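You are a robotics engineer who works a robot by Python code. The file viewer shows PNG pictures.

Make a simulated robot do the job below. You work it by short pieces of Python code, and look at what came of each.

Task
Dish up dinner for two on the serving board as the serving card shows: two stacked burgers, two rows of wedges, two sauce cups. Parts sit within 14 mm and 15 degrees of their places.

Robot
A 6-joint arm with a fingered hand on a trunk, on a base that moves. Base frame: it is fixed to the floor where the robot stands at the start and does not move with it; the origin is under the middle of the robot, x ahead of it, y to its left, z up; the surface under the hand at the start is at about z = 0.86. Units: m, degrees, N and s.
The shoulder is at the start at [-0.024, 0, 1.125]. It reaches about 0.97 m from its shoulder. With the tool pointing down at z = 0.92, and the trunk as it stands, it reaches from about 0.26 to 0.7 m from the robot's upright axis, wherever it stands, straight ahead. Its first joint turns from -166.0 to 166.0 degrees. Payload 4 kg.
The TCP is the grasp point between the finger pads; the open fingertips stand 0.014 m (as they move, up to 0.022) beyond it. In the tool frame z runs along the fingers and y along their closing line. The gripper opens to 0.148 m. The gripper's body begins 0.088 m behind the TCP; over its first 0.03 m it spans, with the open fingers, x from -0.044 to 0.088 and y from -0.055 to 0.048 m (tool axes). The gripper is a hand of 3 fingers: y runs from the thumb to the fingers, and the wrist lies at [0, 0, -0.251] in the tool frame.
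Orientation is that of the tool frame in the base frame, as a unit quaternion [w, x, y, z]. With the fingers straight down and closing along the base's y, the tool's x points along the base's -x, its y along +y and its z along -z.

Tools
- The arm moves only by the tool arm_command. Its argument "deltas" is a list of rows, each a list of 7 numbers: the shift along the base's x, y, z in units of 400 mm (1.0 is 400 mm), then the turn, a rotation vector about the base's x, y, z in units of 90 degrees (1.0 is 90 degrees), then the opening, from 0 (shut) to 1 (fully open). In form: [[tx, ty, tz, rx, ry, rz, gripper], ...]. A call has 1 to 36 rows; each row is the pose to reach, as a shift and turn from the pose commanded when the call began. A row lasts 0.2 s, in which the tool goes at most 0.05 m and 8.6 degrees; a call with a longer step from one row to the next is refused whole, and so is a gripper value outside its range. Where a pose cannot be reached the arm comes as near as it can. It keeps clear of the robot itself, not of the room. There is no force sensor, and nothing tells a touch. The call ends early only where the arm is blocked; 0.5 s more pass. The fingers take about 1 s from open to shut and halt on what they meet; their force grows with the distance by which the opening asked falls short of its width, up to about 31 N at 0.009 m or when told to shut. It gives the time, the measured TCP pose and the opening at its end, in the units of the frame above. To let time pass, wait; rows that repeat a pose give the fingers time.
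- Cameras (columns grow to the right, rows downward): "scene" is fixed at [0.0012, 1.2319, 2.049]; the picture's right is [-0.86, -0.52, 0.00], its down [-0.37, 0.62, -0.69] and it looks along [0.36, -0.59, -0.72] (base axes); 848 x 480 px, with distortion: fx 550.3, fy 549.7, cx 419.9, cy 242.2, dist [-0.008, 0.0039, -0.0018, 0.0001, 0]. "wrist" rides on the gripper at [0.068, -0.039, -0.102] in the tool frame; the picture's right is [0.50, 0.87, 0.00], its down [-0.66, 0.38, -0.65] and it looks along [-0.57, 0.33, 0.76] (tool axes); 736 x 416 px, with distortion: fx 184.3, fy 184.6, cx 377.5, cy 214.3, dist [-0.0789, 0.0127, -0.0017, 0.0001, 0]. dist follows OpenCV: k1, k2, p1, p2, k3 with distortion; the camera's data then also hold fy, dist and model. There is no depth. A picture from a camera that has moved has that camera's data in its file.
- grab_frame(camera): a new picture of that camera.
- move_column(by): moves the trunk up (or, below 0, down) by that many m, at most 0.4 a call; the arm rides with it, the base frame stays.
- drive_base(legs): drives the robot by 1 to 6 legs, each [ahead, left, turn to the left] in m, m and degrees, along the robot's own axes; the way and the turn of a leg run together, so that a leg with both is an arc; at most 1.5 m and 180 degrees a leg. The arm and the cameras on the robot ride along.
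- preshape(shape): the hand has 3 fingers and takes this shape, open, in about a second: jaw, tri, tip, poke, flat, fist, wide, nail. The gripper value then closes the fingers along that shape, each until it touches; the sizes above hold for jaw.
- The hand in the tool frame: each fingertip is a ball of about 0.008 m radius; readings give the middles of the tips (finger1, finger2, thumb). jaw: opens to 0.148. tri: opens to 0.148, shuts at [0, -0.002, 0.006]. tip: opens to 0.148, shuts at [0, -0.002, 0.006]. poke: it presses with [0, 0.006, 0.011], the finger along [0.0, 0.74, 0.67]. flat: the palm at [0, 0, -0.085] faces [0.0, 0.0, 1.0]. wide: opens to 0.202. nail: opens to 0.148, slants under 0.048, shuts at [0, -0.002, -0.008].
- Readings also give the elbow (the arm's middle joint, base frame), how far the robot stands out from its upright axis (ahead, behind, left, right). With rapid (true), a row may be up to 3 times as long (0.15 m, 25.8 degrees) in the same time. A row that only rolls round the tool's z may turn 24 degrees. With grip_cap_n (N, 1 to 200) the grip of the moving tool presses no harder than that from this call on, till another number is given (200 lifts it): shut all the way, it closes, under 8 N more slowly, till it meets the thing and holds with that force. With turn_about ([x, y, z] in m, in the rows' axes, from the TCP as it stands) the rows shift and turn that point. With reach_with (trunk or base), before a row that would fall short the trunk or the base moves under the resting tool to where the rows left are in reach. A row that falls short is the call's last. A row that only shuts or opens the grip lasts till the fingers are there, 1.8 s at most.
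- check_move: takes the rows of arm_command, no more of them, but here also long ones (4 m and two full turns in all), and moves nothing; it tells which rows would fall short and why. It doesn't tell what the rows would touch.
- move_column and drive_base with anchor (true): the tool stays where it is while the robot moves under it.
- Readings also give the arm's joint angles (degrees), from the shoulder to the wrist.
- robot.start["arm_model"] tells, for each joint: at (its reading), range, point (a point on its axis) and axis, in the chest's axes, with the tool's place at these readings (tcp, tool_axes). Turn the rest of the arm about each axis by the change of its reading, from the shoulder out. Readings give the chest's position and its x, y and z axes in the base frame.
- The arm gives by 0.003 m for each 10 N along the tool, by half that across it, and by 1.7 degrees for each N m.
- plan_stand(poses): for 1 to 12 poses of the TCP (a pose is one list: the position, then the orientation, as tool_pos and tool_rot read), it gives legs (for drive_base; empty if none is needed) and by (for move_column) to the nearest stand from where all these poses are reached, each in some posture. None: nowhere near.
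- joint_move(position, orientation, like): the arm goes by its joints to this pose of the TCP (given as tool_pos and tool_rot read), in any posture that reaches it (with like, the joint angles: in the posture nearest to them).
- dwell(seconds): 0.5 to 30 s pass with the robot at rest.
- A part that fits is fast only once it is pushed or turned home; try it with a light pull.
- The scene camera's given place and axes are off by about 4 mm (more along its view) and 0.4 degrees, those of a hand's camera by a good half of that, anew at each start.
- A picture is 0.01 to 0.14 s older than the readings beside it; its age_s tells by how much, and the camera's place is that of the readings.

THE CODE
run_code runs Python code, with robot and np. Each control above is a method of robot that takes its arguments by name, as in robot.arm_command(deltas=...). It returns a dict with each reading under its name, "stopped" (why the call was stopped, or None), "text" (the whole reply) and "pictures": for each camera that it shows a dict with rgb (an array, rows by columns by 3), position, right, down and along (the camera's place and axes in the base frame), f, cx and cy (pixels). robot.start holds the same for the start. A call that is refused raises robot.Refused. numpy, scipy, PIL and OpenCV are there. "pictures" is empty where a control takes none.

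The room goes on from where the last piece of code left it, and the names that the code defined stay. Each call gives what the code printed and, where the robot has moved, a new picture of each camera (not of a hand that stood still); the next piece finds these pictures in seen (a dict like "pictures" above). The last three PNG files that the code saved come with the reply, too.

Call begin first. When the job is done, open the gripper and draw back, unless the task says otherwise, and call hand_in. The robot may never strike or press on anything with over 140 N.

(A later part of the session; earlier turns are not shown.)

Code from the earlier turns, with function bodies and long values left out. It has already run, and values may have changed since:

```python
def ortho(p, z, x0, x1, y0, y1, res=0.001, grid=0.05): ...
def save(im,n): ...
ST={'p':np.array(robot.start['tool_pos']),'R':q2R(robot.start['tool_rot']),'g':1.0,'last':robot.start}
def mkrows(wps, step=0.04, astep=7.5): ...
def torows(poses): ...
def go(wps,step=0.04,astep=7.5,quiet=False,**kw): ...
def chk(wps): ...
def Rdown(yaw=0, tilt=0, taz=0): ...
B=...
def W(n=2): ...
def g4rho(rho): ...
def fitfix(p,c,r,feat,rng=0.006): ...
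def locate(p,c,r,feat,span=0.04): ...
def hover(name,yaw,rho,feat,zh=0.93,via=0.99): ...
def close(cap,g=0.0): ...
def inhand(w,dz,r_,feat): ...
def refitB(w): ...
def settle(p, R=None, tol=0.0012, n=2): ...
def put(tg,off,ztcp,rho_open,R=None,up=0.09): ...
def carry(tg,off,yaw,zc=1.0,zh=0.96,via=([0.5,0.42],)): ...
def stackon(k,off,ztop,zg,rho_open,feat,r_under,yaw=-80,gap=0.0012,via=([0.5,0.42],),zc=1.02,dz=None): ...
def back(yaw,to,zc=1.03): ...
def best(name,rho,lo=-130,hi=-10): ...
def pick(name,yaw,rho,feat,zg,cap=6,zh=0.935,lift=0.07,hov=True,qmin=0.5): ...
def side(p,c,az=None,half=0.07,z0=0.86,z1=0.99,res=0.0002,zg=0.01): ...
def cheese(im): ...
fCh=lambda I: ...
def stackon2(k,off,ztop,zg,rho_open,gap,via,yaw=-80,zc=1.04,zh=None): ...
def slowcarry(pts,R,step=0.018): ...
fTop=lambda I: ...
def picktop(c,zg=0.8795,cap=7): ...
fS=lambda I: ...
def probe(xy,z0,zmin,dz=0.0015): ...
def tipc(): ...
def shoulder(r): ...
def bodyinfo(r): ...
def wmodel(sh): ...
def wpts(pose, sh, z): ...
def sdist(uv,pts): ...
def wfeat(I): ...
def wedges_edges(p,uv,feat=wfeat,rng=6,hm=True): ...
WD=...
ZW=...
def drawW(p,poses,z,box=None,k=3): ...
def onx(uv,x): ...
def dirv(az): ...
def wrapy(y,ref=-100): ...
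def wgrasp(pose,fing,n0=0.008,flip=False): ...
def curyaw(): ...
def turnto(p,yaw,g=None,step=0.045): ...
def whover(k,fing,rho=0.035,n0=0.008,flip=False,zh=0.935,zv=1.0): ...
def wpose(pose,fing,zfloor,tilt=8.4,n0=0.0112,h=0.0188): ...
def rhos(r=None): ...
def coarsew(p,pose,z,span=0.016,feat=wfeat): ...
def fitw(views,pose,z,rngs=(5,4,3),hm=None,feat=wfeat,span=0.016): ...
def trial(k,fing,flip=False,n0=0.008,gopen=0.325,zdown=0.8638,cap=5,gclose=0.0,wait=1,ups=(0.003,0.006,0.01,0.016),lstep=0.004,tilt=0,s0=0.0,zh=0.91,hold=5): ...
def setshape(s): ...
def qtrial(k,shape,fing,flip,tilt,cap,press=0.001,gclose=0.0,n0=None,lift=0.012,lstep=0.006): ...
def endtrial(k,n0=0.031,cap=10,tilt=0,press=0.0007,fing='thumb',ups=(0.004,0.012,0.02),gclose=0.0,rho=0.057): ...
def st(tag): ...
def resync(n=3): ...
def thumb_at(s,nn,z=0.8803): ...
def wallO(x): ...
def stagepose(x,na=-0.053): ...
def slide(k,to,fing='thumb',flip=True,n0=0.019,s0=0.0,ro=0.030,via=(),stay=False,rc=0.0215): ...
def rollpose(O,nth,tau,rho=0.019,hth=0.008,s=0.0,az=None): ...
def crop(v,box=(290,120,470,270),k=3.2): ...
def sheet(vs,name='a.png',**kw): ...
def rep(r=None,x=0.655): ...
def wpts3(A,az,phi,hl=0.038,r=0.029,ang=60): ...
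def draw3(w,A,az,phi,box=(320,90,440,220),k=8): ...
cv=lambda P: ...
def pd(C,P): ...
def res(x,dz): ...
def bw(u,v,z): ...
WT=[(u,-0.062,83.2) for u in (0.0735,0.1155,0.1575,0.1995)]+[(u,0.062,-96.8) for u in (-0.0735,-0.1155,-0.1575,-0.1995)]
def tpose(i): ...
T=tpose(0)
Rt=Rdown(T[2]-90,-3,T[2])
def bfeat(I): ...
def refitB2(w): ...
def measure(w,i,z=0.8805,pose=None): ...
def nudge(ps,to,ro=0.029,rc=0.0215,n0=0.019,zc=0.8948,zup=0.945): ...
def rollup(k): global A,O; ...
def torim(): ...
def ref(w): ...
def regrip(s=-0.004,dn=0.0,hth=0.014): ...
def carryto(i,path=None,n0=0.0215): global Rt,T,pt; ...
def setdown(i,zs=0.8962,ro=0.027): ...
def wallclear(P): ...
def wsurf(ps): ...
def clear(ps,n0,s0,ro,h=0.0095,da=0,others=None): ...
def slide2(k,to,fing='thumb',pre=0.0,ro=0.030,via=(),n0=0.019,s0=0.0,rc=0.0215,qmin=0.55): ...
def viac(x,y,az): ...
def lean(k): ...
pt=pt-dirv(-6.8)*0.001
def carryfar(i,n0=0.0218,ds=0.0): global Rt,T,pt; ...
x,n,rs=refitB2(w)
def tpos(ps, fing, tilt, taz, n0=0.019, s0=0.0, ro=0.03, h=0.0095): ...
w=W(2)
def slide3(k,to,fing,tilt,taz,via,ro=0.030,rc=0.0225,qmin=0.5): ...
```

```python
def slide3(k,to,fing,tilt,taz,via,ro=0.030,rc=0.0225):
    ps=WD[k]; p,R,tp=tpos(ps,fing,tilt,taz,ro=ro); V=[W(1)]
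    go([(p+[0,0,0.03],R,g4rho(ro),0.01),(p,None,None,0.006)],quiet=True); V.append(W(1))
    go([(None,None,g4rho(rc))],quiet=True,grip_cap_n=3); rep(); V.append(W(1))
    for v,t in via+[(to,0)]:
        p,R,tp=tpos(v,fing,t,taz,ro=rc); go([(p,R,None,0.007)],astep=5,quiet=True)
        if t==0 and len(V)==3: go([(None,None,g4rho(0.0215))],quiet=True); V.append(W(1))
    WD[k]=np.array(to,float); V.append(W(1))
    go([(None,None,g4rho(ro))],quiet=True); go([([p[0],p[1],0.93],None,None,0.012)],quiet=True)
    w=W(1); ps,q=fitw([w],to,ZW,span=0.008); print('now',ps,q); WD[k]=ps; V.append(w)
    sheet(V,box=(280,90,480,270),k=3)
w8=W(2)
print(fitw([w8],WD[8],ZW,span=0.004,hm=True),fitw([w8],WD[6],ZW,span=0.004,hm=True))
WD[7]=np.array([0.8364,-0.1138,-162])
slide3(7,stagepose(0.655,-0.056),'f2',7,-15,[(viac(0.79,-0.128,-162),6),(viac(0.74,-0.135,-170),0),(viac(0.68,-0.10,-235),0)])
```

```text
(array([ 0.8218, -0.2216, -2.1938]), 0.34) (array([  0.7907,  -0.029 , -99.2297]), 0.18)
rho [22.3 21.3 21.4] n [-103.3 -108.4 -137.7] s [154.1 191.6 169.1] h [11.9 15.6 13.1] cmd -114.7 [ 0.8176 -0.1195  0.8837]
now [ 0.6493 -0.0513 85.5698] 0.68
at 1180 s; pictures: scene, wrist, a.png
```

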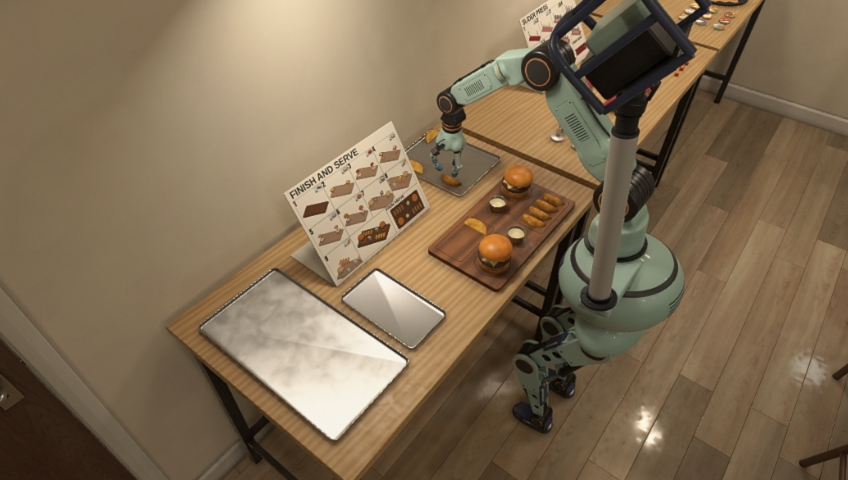

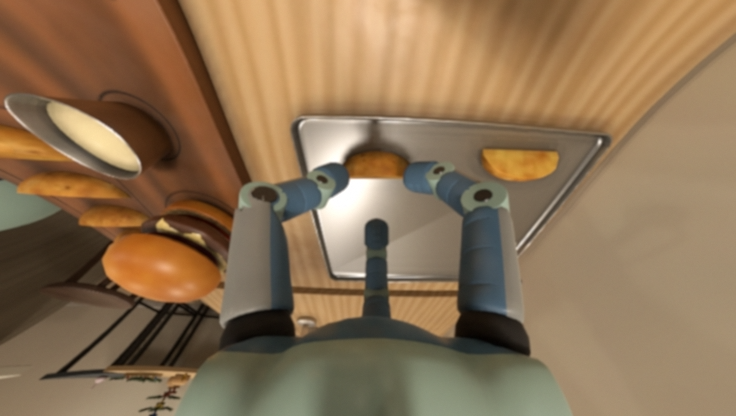

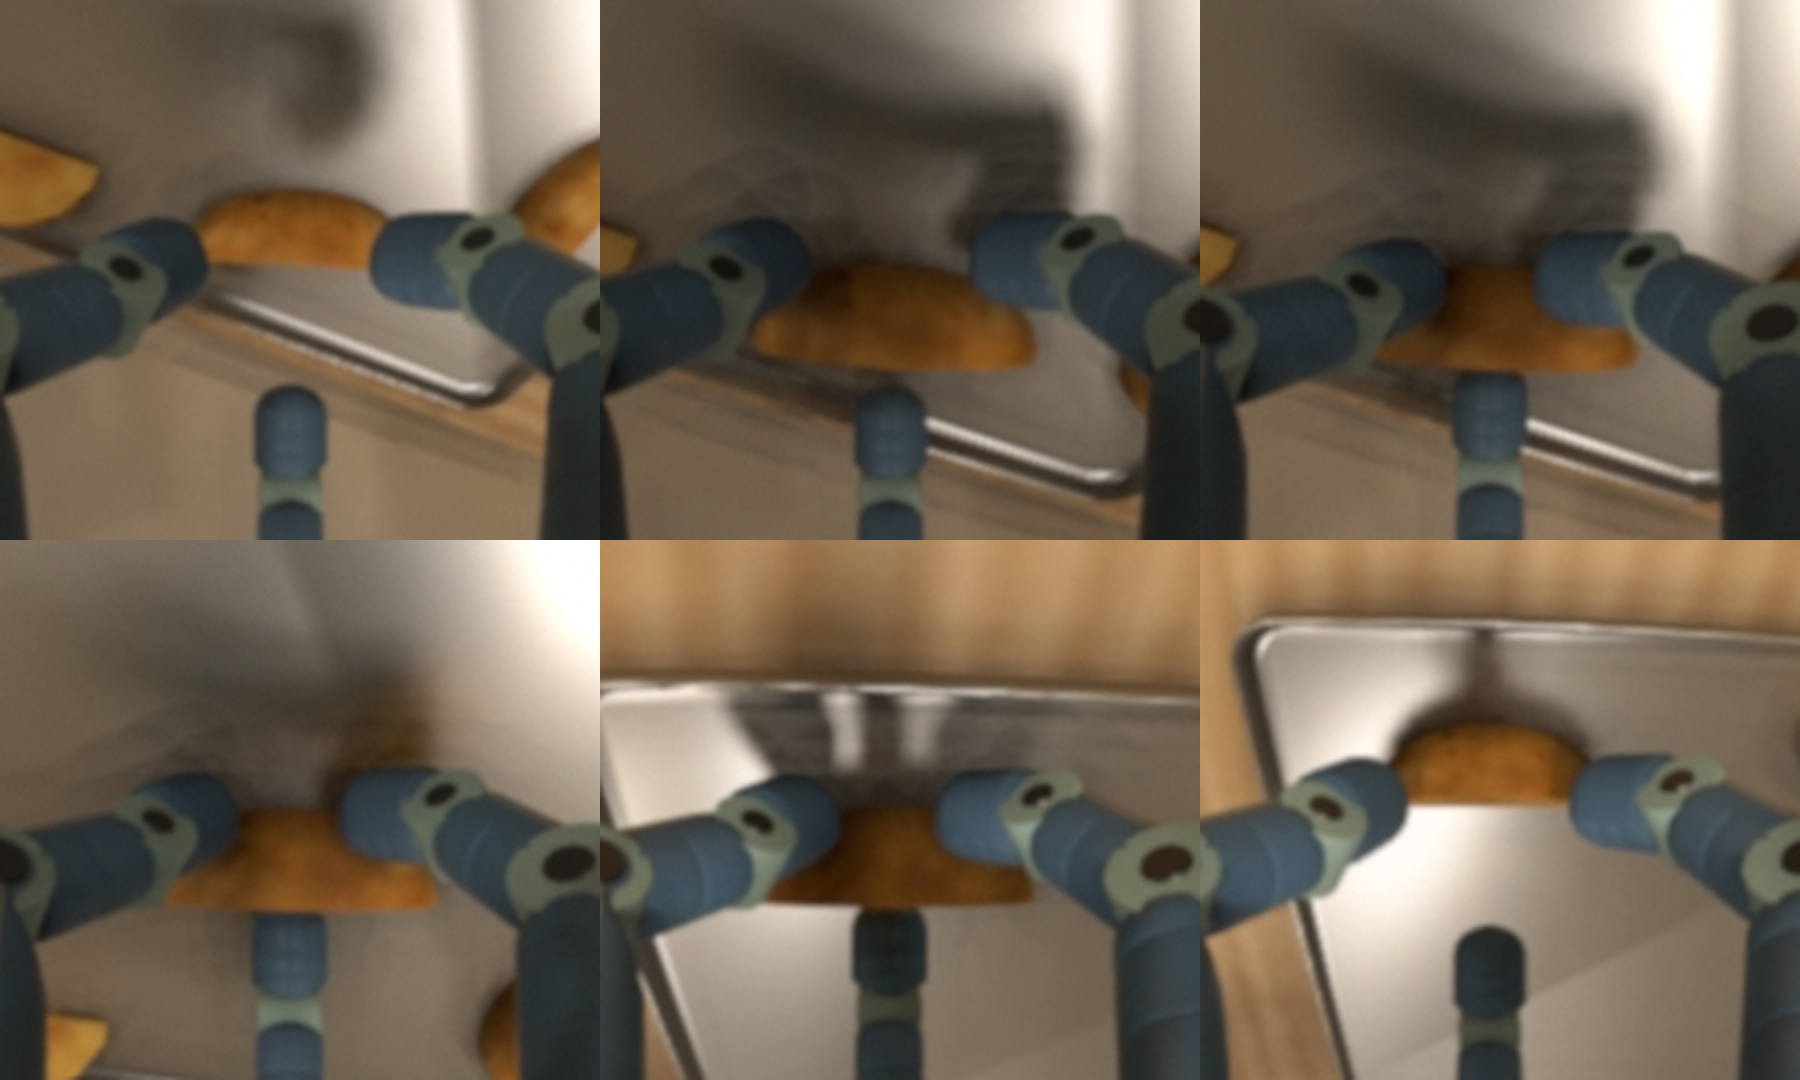

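```python
lean(7)
```

```text
at [ 0.6501 -0.0522 88.0218] 0.9
s -0.0009052184904104762 na -0.05891804617581171
rho [20.6 21.2 20. ] n [-29.8 -29.7 -61.1] s [-18.4  16.7  -1. ] h [10.2 11.4 11.1] cmd -40.9 [ 0.6513 -0.0342  0.8795]
rho [19.3 21.2 18.9] n [-33.3 -32.2 -62. ] s [-16.8  17.4  -1.1] h [14.6 14.4  9. ] cmd -44.2 [ 0.6511 -0.0375  0.8822]
rho [19.3 21.2 18.9] n [-38.1 -37.2 -65.6] s [-17.1  17.   -1.4] h [18.2 18.5  7.9] cmd -48.1 [ 0.6508 -0.0414  0.8846]
rho [19.3 20.4 18.9] n [-42.4 -40.8 -67.5] s [-16.4  16.7  -0.6] h [24.4 24.1  9.3] cmd -52.0 [ 0.6506 -0.0452  0.8867]
rho [19.8 19.6 18.9] n [-24.5 -24.3 -48. ] s [-18.4  15.7  -1.9] h [25.2 24.7  8.5] cmd -33.6 [ 0.6518 -0.0269  0.8876]
rho [19.8 19.6 18.9] n [ -7.4  -7.2 -30.9] s [-17.5  16.6  -1. ] h [25.6 25.1  8.9] cmd -17.6 [ 0.6529 -0.0109  0.8876]
rho [19.  19.3 18.9] n [  2.6   1.8 -22. ] s [-16.9  15.9  -1.4] h [24.  24.5  8.8] cmd -8.5 [ 0.6535 -0.0019  0.8869]
rho [23.9 24.  22.2] n [  4.3   5.3 -25.8] s [-22.   18.9  -1.8] h [23.  23.4  6.8] cmd -8.5 [ 0.6535 -0.0019  0.8869]
rho [30.5 31.  31. ] n [ 15.3  15.  -30.8] s [-28.7  25.   -2.9] h [44.9 46.2 44. ] cmd 0.0 [0.6541 0.0066 0.916 ]
at 1200 s; pictures: scene, wrist, a.png
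```

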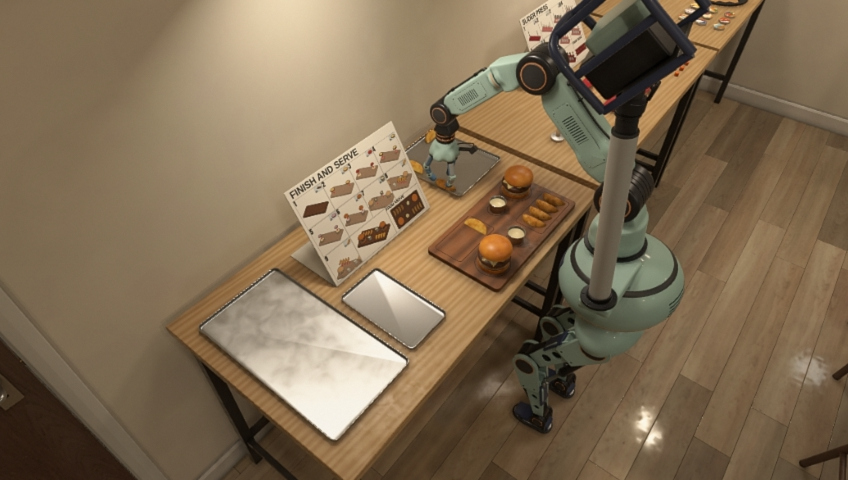

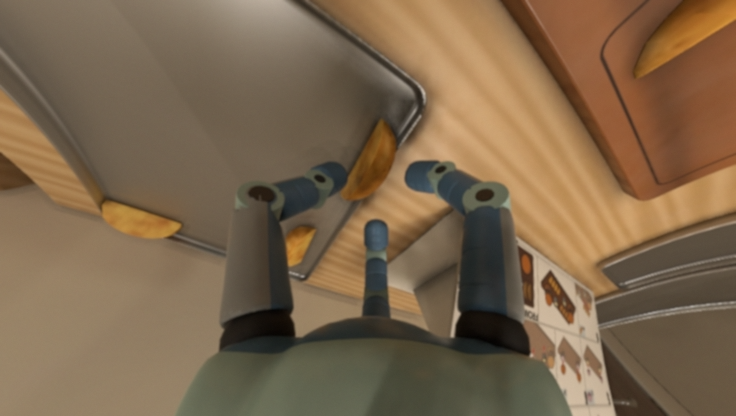

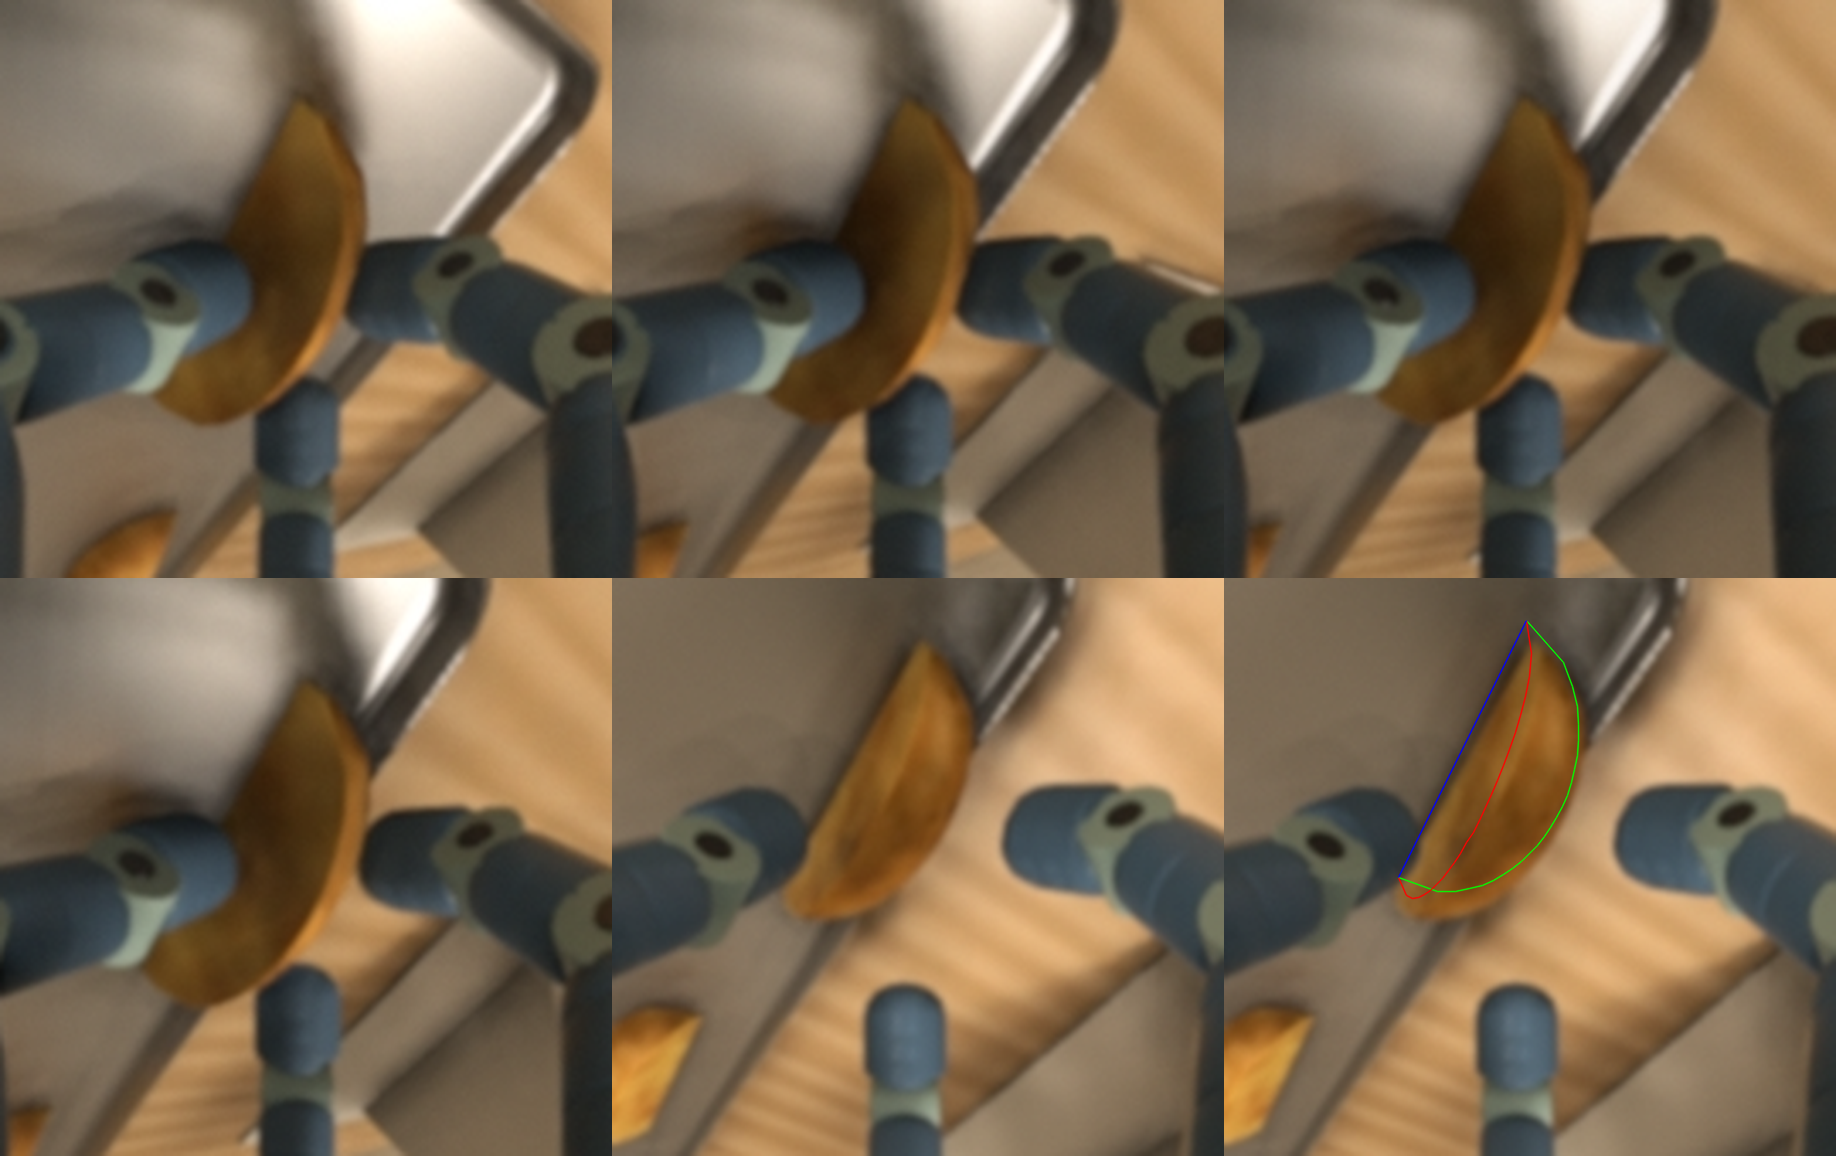

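```python
V=regrip(s=0.001,dn=0.0007,hth=0.014); sheet(V,box=(290,100,470,270),k=3.4)
```

```text
rho [34.7 34.5 34. ] n [ 18.1  18.8 -33. ] s [-30.   29.6  -0.5] h [11.5 11.4 14.6] cmd 1.0 [0.6552 0.0075 0.8833]
rho [21.3 21.9 22.1] n [ 12.5  12.2 -21.2] s [-17.9  18.6   0. ] h [15.1 13.8 15. ] cmd 1.0 [0.6552 0.0075 0.8833]
rho [21.3 21.1 22.1] n [ 12.4  12.6 -21.3] s [-19.3  16.1  -1.4] h [13.9 13.1 13.8] cmd 1.0 [0.6552 0.0075 0.8833]
rho [21.1 21.1 22.1] n [ 12.1  12.7 -21.2] s [-19.5  16.   -1.4] h [12.5 13.2 13.9] cmd 1.0 [0.6552 0.0075 0.8833]
rho [20.8 20.9 22.1] n [ 10.2  10.5 -21.9] s [-18.8  17.6  -0.4] h [17.1 16.3 17.1] cmd 1.0 [0.6552 0.0075 0.8873]
rho [20.6 20.9 20.9] n [ 11.2  11.3 -19.9] s [-19.4  16.6  -1.2] h [33.1 33.3 34. ] cmd 1.0 [0.6552 0.0075 0.9033]
rho [20.6 20.9 20.9] n [ 11.2  11.3 -19.9] s [-19.4  16.6  -1.2] h [32.8 32.9 33.6] cmd 1.0 [0.6552 0.0075 0.9033]
at 1209 s; pictures: scene, wrist, a.png
```

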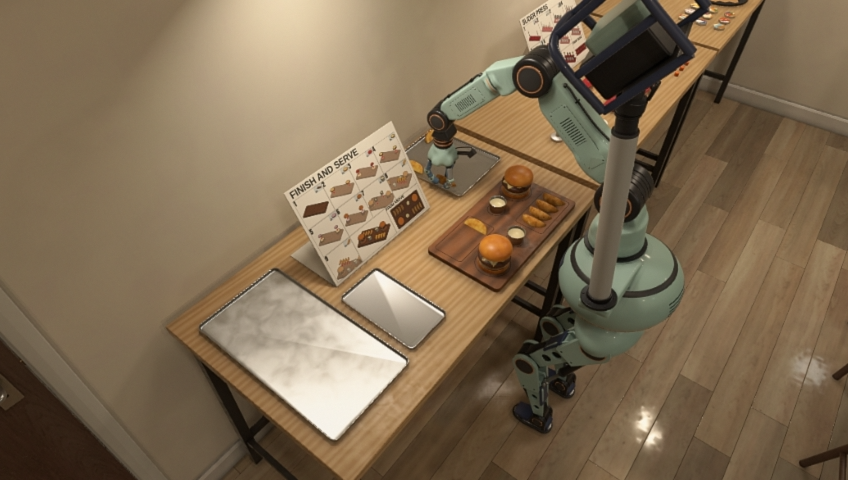

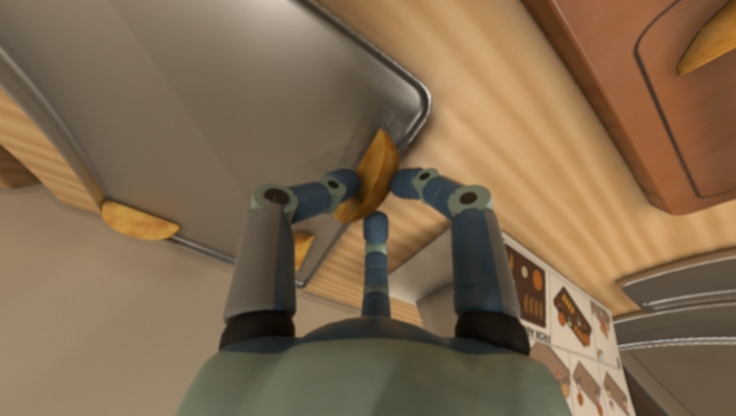

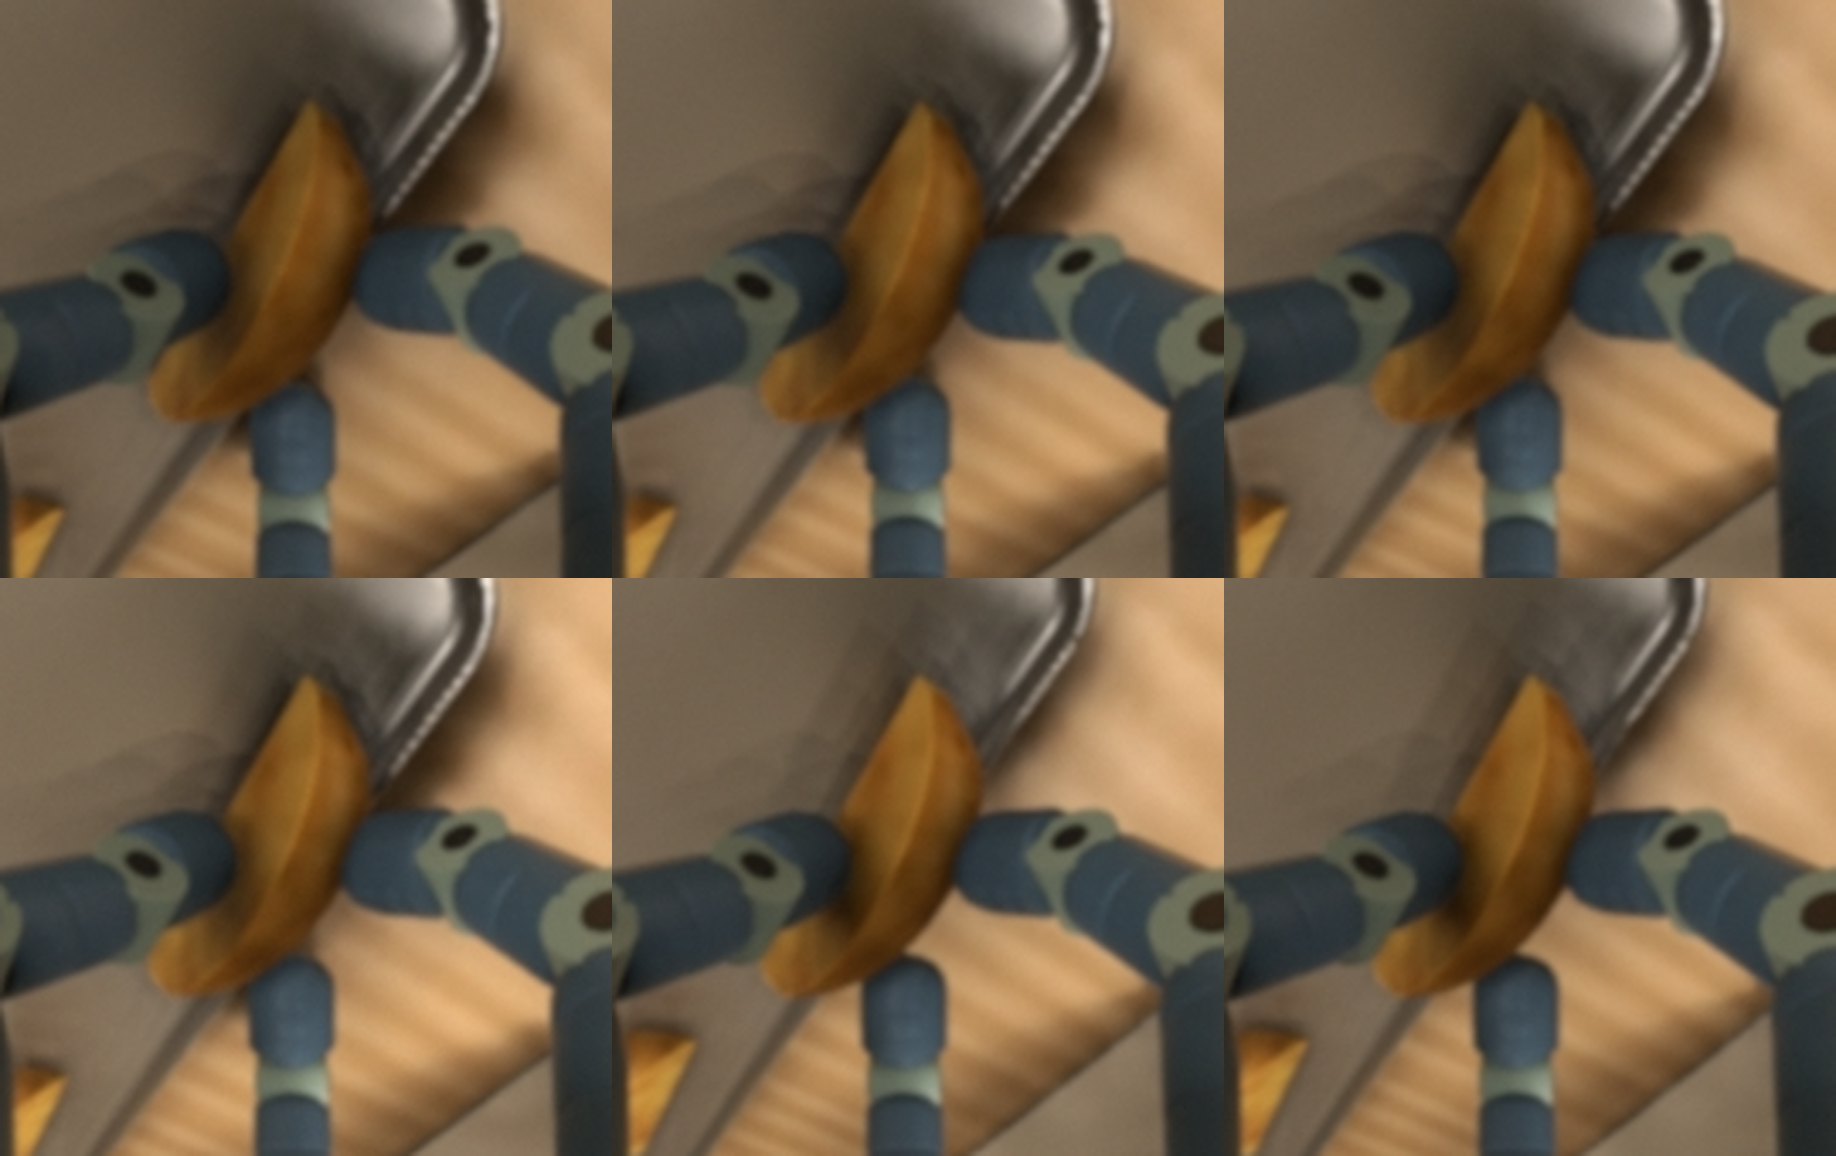

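```python
carryfar(5,ds=0.001,n0=0.0213)
w=setdown(5,zs=0.8965); ps=measure(w,5); ps=measure(w,4)
```

```text
every row is in reach
fingertips at the last pose, as now bent (base frame): [[0.614, 0.041, 0.919], [0.611, 0.005, 0.92], [0.581, 0.026, 0.921]]
carried [0.6026, 0.0234, 0.9235] w 0.0308 -> 0.0298 j [-3.4, 28.4, 0.0, 102.2, 0.0, 44.9, 1.8]
[0.0206 0.0209 0.0209]
every row is in reach
fingertips at the last pose, as now bent (base frame): [[0.492, 0.142, 0.891], [0.456, 0.147, 0.892], [0.478, 0.175, 0.893]]
carried [0.5717, 0.0641, 0.9296] w 0.0298 -> 0.0291 j [-6.7, 22.7, 0.0, 112.0, 3.8, 37.3, 93.8]
[0.0206 0.0205 0.021 ]
carried [0.4752, 0.1541, 0.9152] w 0.0291 -> 0.0276 j [-20.9, 16.4, 0.0, 129.1, 0.6, 26.2, 110.2]
[0.0197 0.0205 0.021 ]
err [-0.1 -0.2  0.2]
[0.4739, 0.1546, 0.896] [0.0197 0.0205 0.0199] [0.0106 0.0115 0.0138]
[0.0264 0.0261 0.0266]
slot 5 q 0.98 du,dv mm -1.3 -1.8 daz -0.0 board shift [-1.6 -2. ] 79 0.67
slot 4 q 0.8 du,dv mm -1.3 -0.9 daz -1.2 board shift [-1.6 -2. ] 79 0.67
at 1225 s; pictures: scene, wrist, a.png
```

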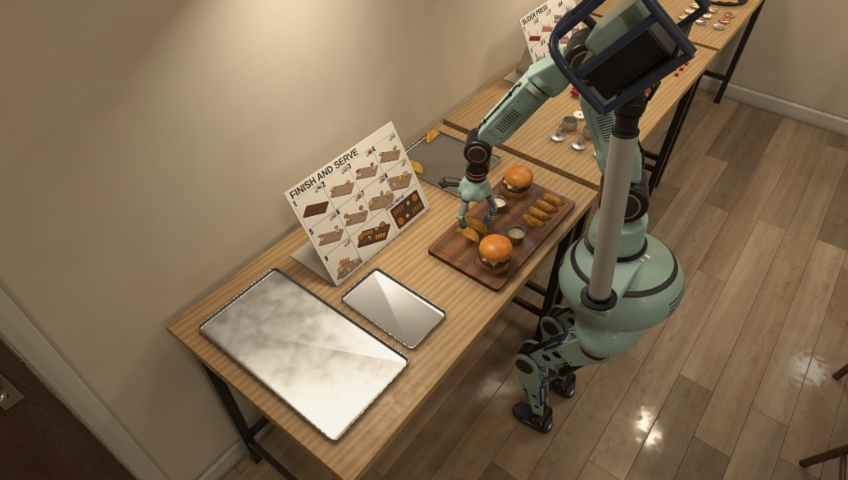

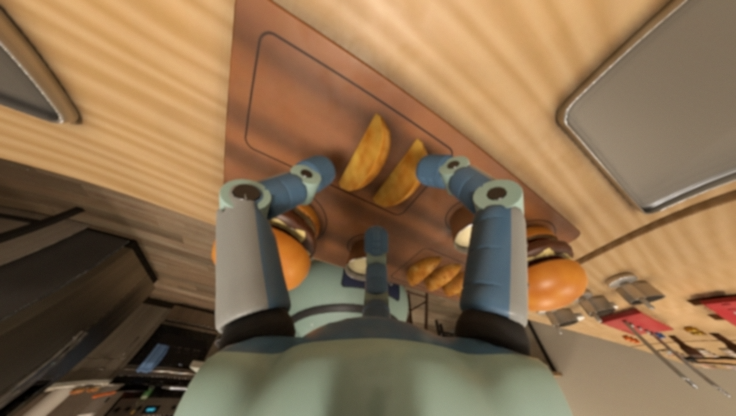

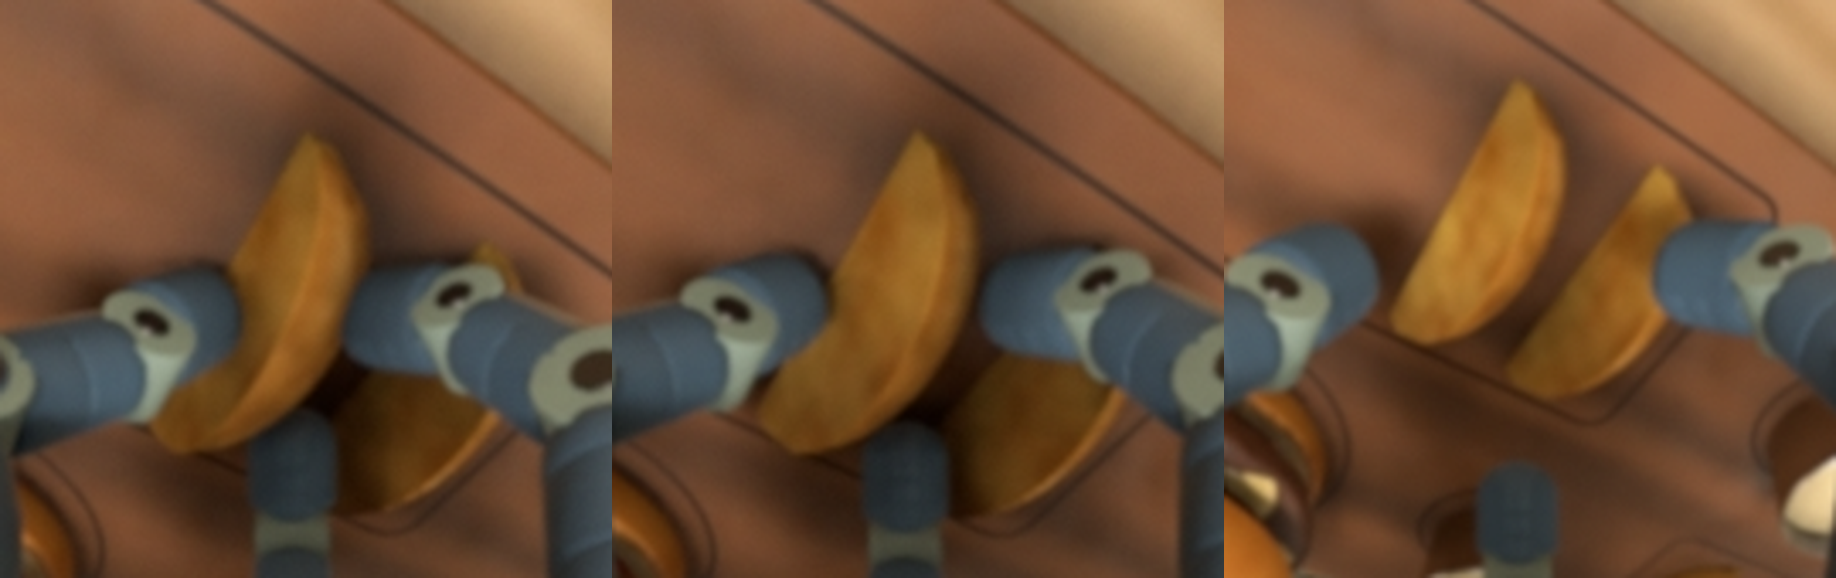

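```python
WD.pop(7,None); WD[6]=np.array([0.7912,-0.029,-91.5])
go([(np.r_[ST['p'][:2],1.0],None,g4rho(0.03),0.03),([0.54,0.02,1.0],None,None,0.04)],quiet=True)
turnto([0.68,-0.08,0.98],-61.5); go([([0.74,-0.06,0.95],None,None,0.03)],quiet=True)
print(clear(WD[6],0.019,0,0.03),clear(WD[6],0.028,0,0.03))
p,yaw=wgrasp(WD[6],'f1',0.028,True); rc=chk([([p[0],p[1],0.95],Rdown(yaw),None),([p[0],p[1],0.8805],None,None)]); assert 'every row' in rc['text']
slide2(6,stagepose(0.655,-0.056),'f1',pre=-0.009,via=[viac(0.775,-0.088,-91.5),viac(0.725,-0.125,-150),viac(0.685,-0.105,-235)],qmin=0.5)
```

```text
[[6.3, -3.0, 1000.0], [4.4, 40.7, 1000.0], [4.4, 43.3, 1000.0]] [[-1.5, 6.0, 1000.0], [12.2, 41.4, 1000.0], [12.2, 52.3, 1000.0]]
every row is in reach
fingertips at the last pose, as now bent (base frame): [[0.791, -0.027, 0.874], [0.816, -0.073, 0.874], [0.764, -0.071, 0.874]]
at [  0.7927  -0.0284 -94.3414] 0.88
rho [21.3 18.9 20. ] n [-32.1 -63.8 -63.1] s [140.2 155.7 122.4] h [12.2 11.6 11.4] cmd -53.5 [ 0.7905 -0.0563  0.8805]
now [ 0.6461 -0.05   90.5636] 0.68
at 1251 s; pictures: scene, wrist, a.png
```

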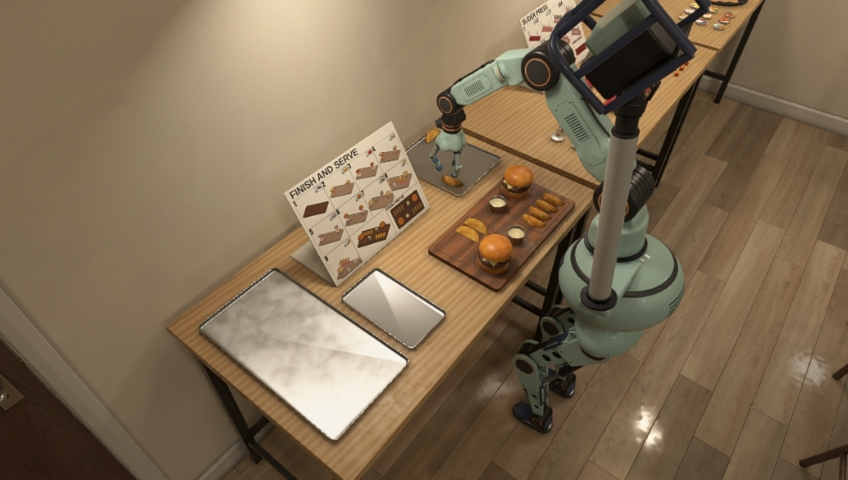

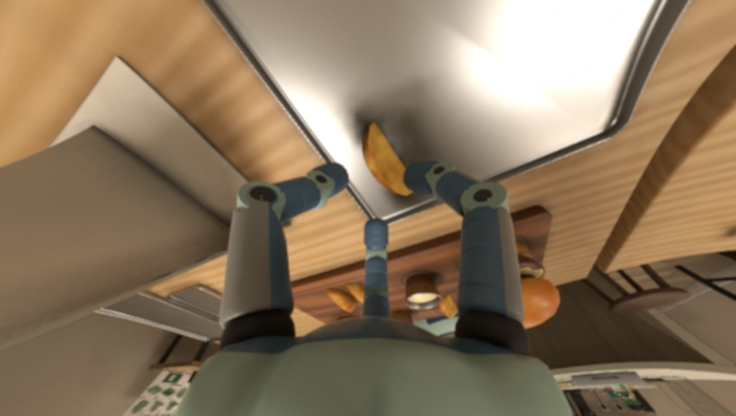

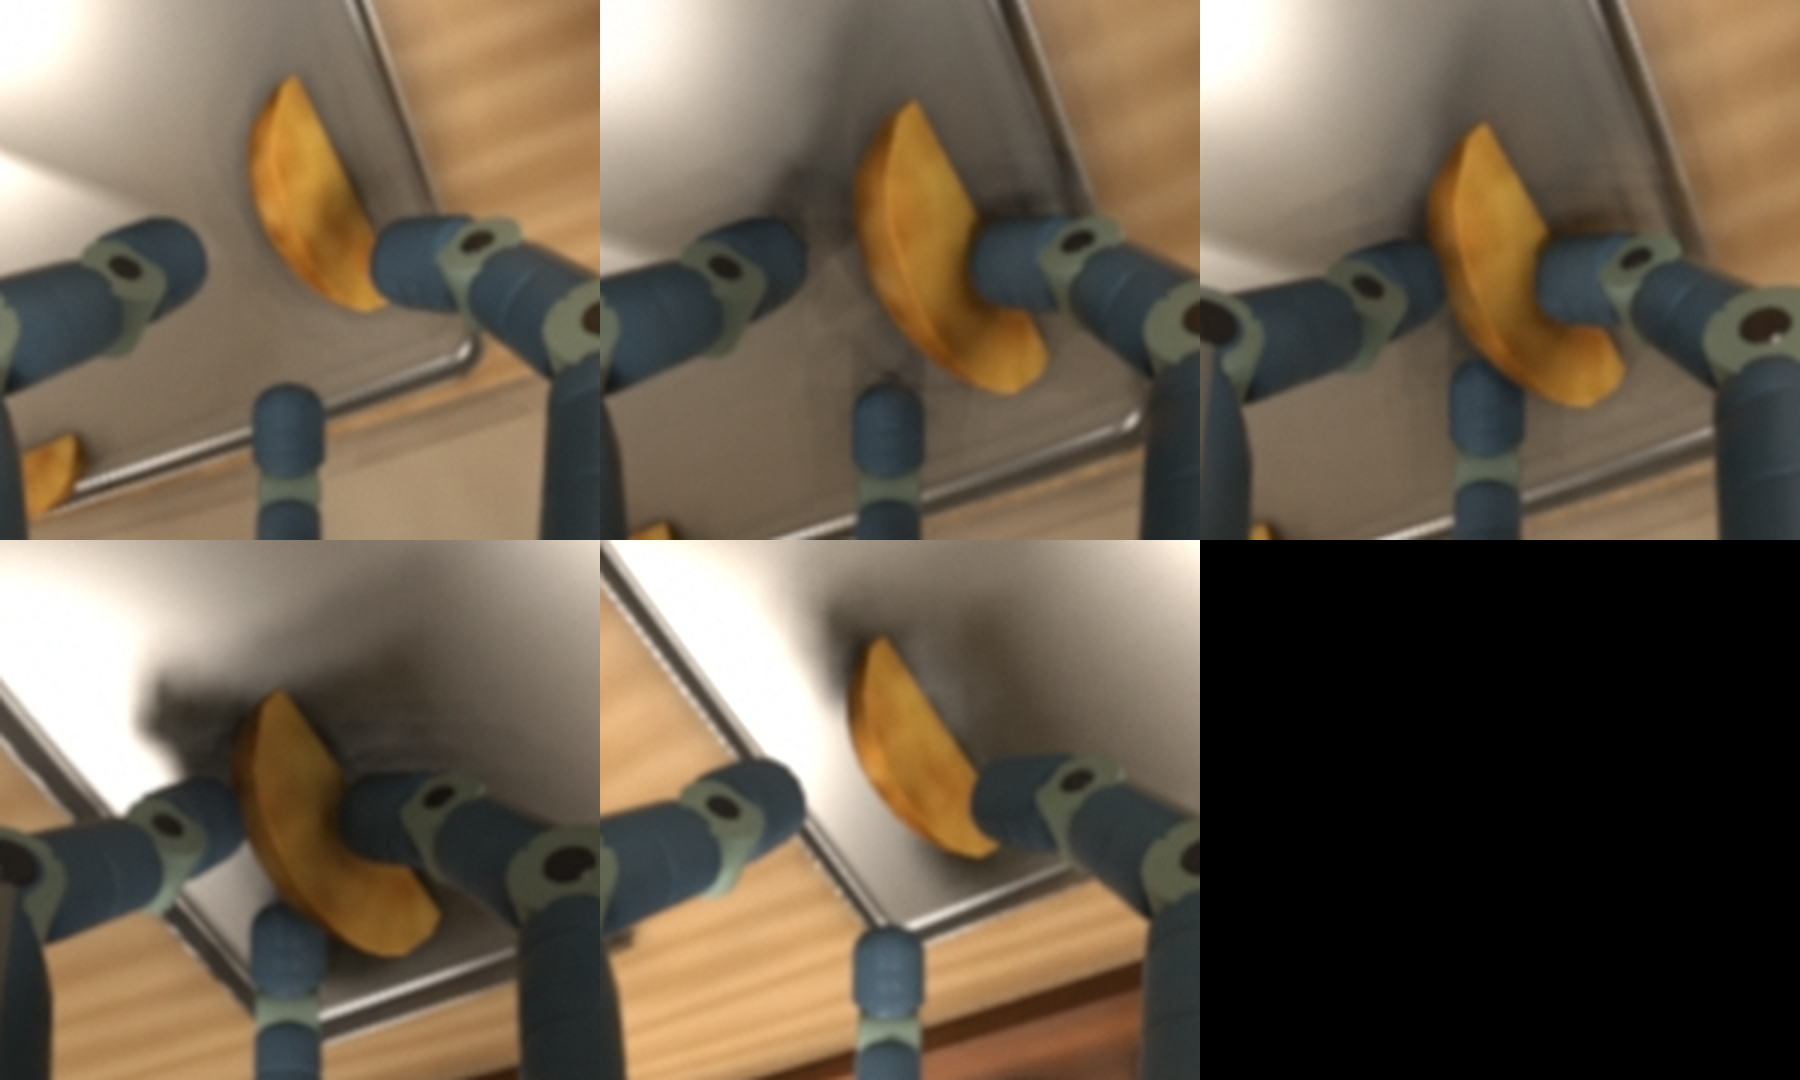

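```python
lean(6)
```

```text
at [ 0.6452 -0.0523 93.0151] 0.92
s -0.005759768422117954 na -0.05943666709146516
rho [18.7 21.2 20.7] n [-32.3 -30.7 -62.4] s [-21.4  12.8  -5.5] h [10.1 10.5 10.7] cmd -41.4 [ 0.6464 -0.0344  0.8795]
rho [19.2 20.2 19.8] n [-34.1 -34.1 -63.5] s [-22.8  10.9  -5.7] h [14.6 14.4  8.8] cmd -44.8 [ 0.6462 -0.0377  0.8822]
rho [18.5 20.2 19.8] n [-38.4 -38.1 -66.2] s [-20.8  12.4  -4. ] h [18.8 19.3  8.7] cmd -48.6 [ 0.6459 -0.0416  0.8846]
rho [18.5 21.2 19.3] n [-42.8 -42.3 -68.3] s [-22.5  11.5  -7.5] h [22.7 23.8  8.8] cmd -52.5 [ 0.6457 -0.0454  0.8867]
rho [18.5 19.1 19.8] n [-25.3 -24.8 -50. ] s [-22.6   9.4  -6.7] h [23.9 24.   7.9] cmd -33.6 [ 0.647  -0.0266  0.8876]
rho [18.6 19.1 19.8] n [ -8.   -7.3 -32.4] s [-20.9  11.2  -5.2] h [25.2 24.7  8.5] cmd -17.6 [ 0.6481 -0.0106  0.8876]
rho [17.8 18.8 19.8] n [ -0.9  -2.  -25.9] s [-21.6  10.6  -6.3] h [24.6 24.9 10. ] cmd -8.5 [ 0.6487 -0.0015  0.8869]
rho [23.6 24.4 23.5] n [  4.1   4.5 -26.3] s [-26.1  16.3  -5.8] h [24.  25.4  8.1] cmd -8.5 [ 0.6487 -0.0015  0.8869]
rho [31.2 30.9 31.1] n [ 16.9  16.  -29.7] s [-32.   22.3  -5.2] h [45.4 45.8 46. ] cmd 0.0 [0.6493 0.007  0.916 ]
at 1274 s; pictures: scene, wrist, a.png
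```

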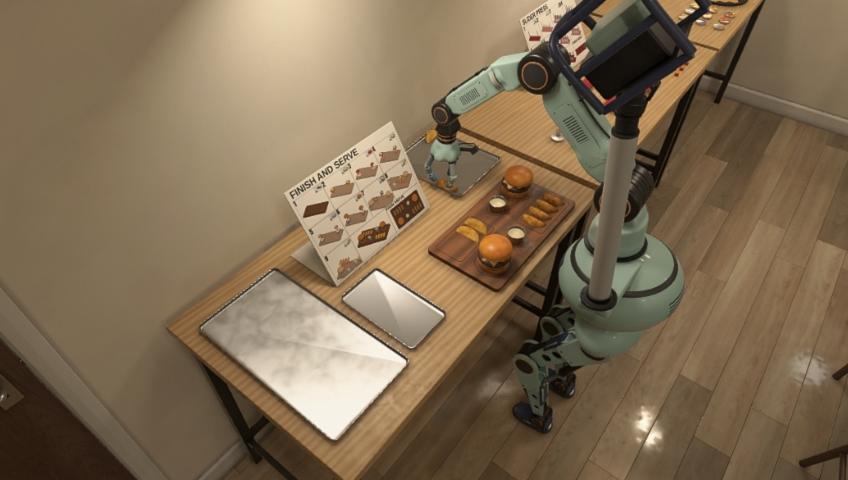

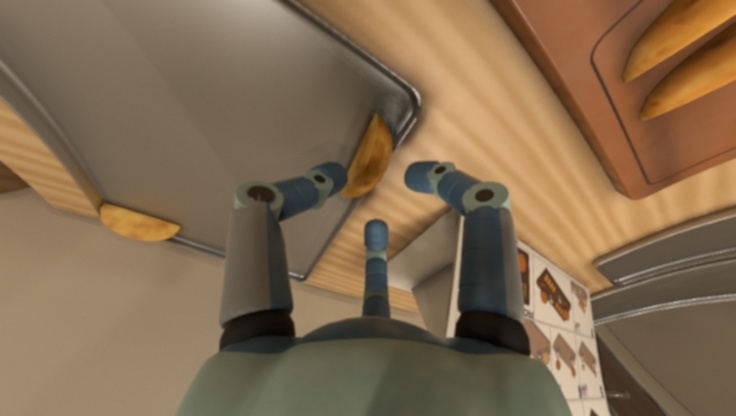

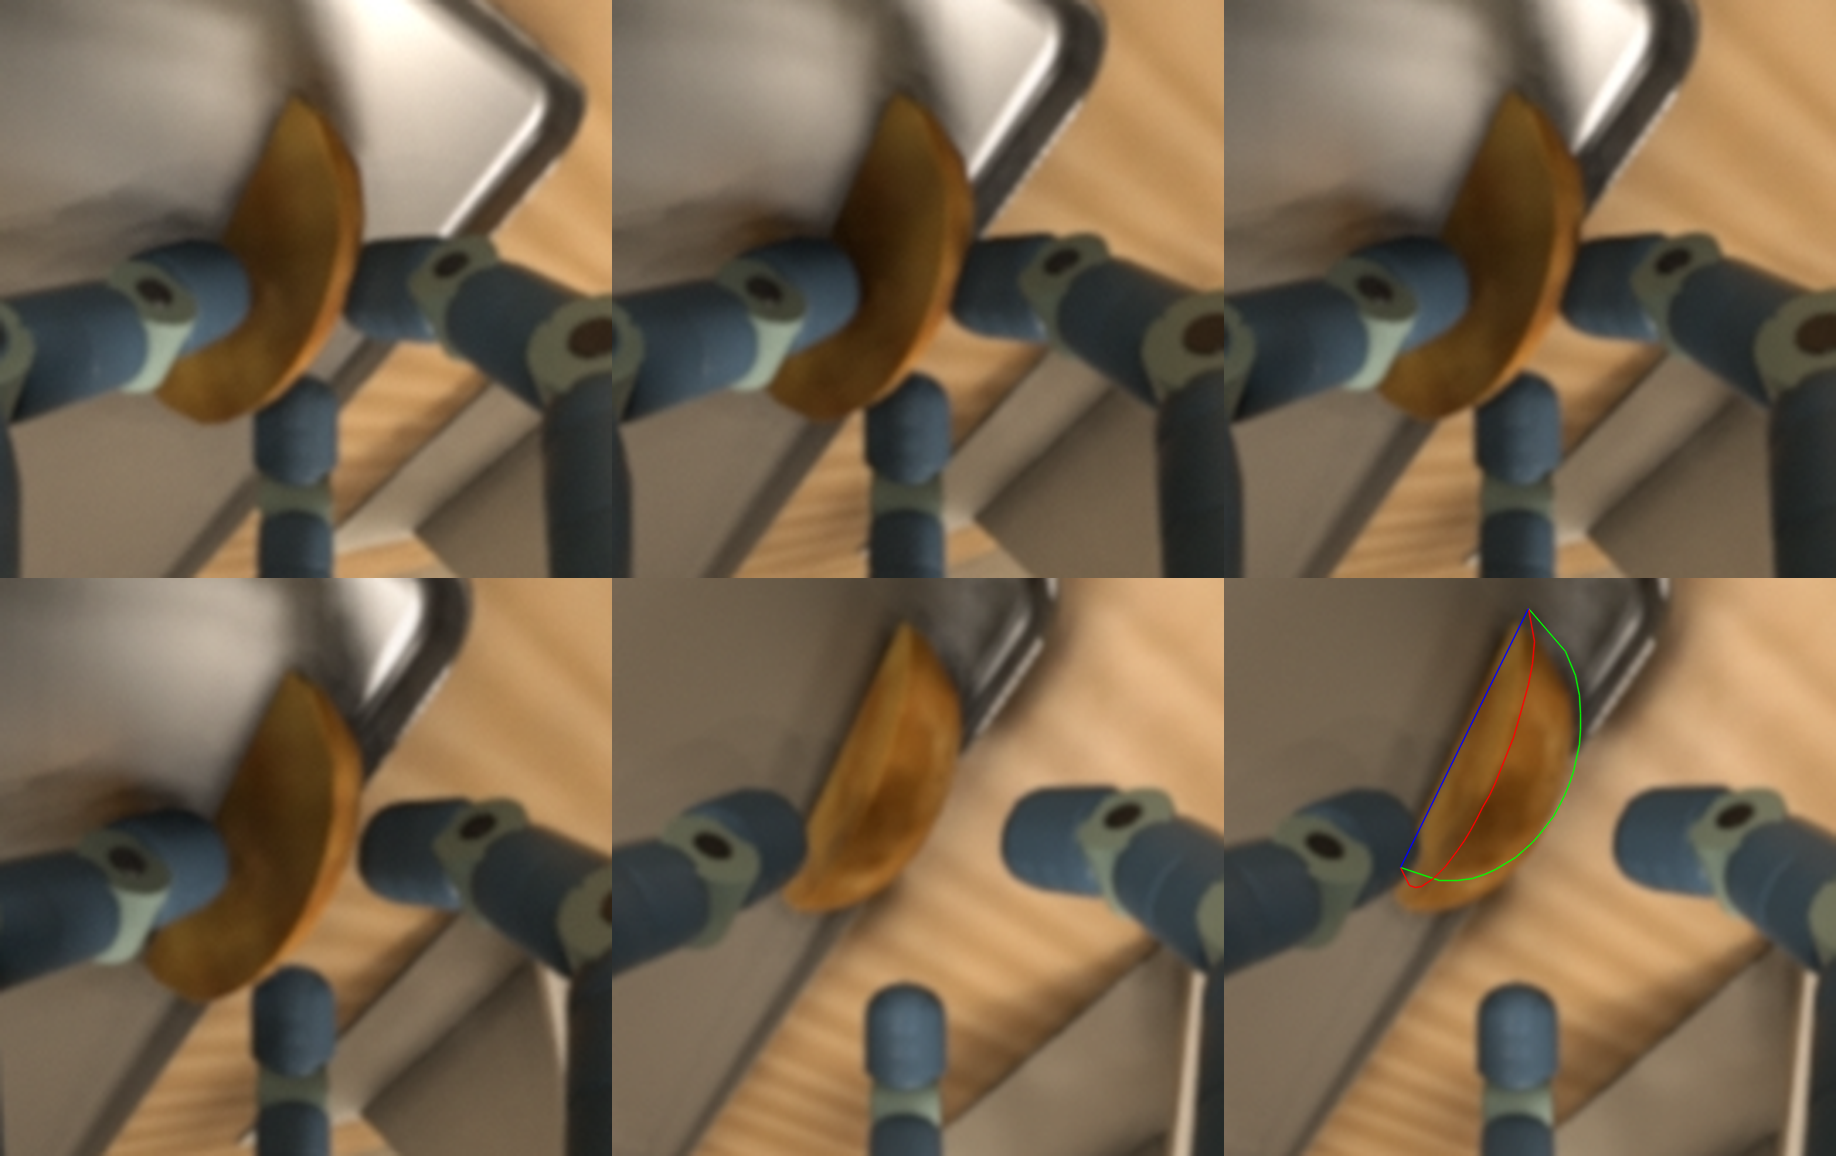

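```python
V=regrip(s=-0.001,dn=0.001,hth=0.0138); sheet(V,box=(290,100,470,270),k=3.4)
```

```text
rho [33.6 34.6 34.4] n [ 18.6  18.7 -32.5] s [-36.6  22.7  -7.3] h [10.8 10.9 14.2] cmd 1.3 [0.6483 0.0083 0.8831]
rho [19.9 20.9 22.9] n [ 12.3  12.9 -21.3] s [-23.3  11.   -6.3] h [13.9 13.4 15.1] cmd 1.3 [0.6483 0.0083 0.8831]
rho [19.9 20.8 22.9] n [ 12.6  11.9 -21.3] s [-23.1  11.5  -6.3] h [14.5 13.4 15.1] cmd 1.3 [0.6483 0.0083 0.8831]
rho [19.9 19.5 22.9] n [ 12.6  11.2 -21.3] s [-23.1  10.4  -6.3] h [14.6 14.  15.2] cmd 1.3 [0.6483 0.0083 0.8831]
rho [19.9 19.1 22.1] n [ 10.8   9.9 -22.3] s [-24.8   7.9  -8.8] h [16.4 14.9 16.8] cmd 1.3 [0.6483 0.0083 0.8871]
rho [18.1 19.5 22.1] n [  9.2  10.4 -21.6] s [-23.1   9.5  -7.8] h [31.3 31.8 33.6] cmd 1.3 [0.6483 0.0083 0.9031]
rho [18.1 19.5 22.1] n [  9.   10.2 -21.8] s [-23.    9.6  -7.7] h [31.5 32.  33.8] cmd 1.3 [0.6483 0.0083 0.9031]
at 1282 s; pictures: scene, wrist, a.png
```

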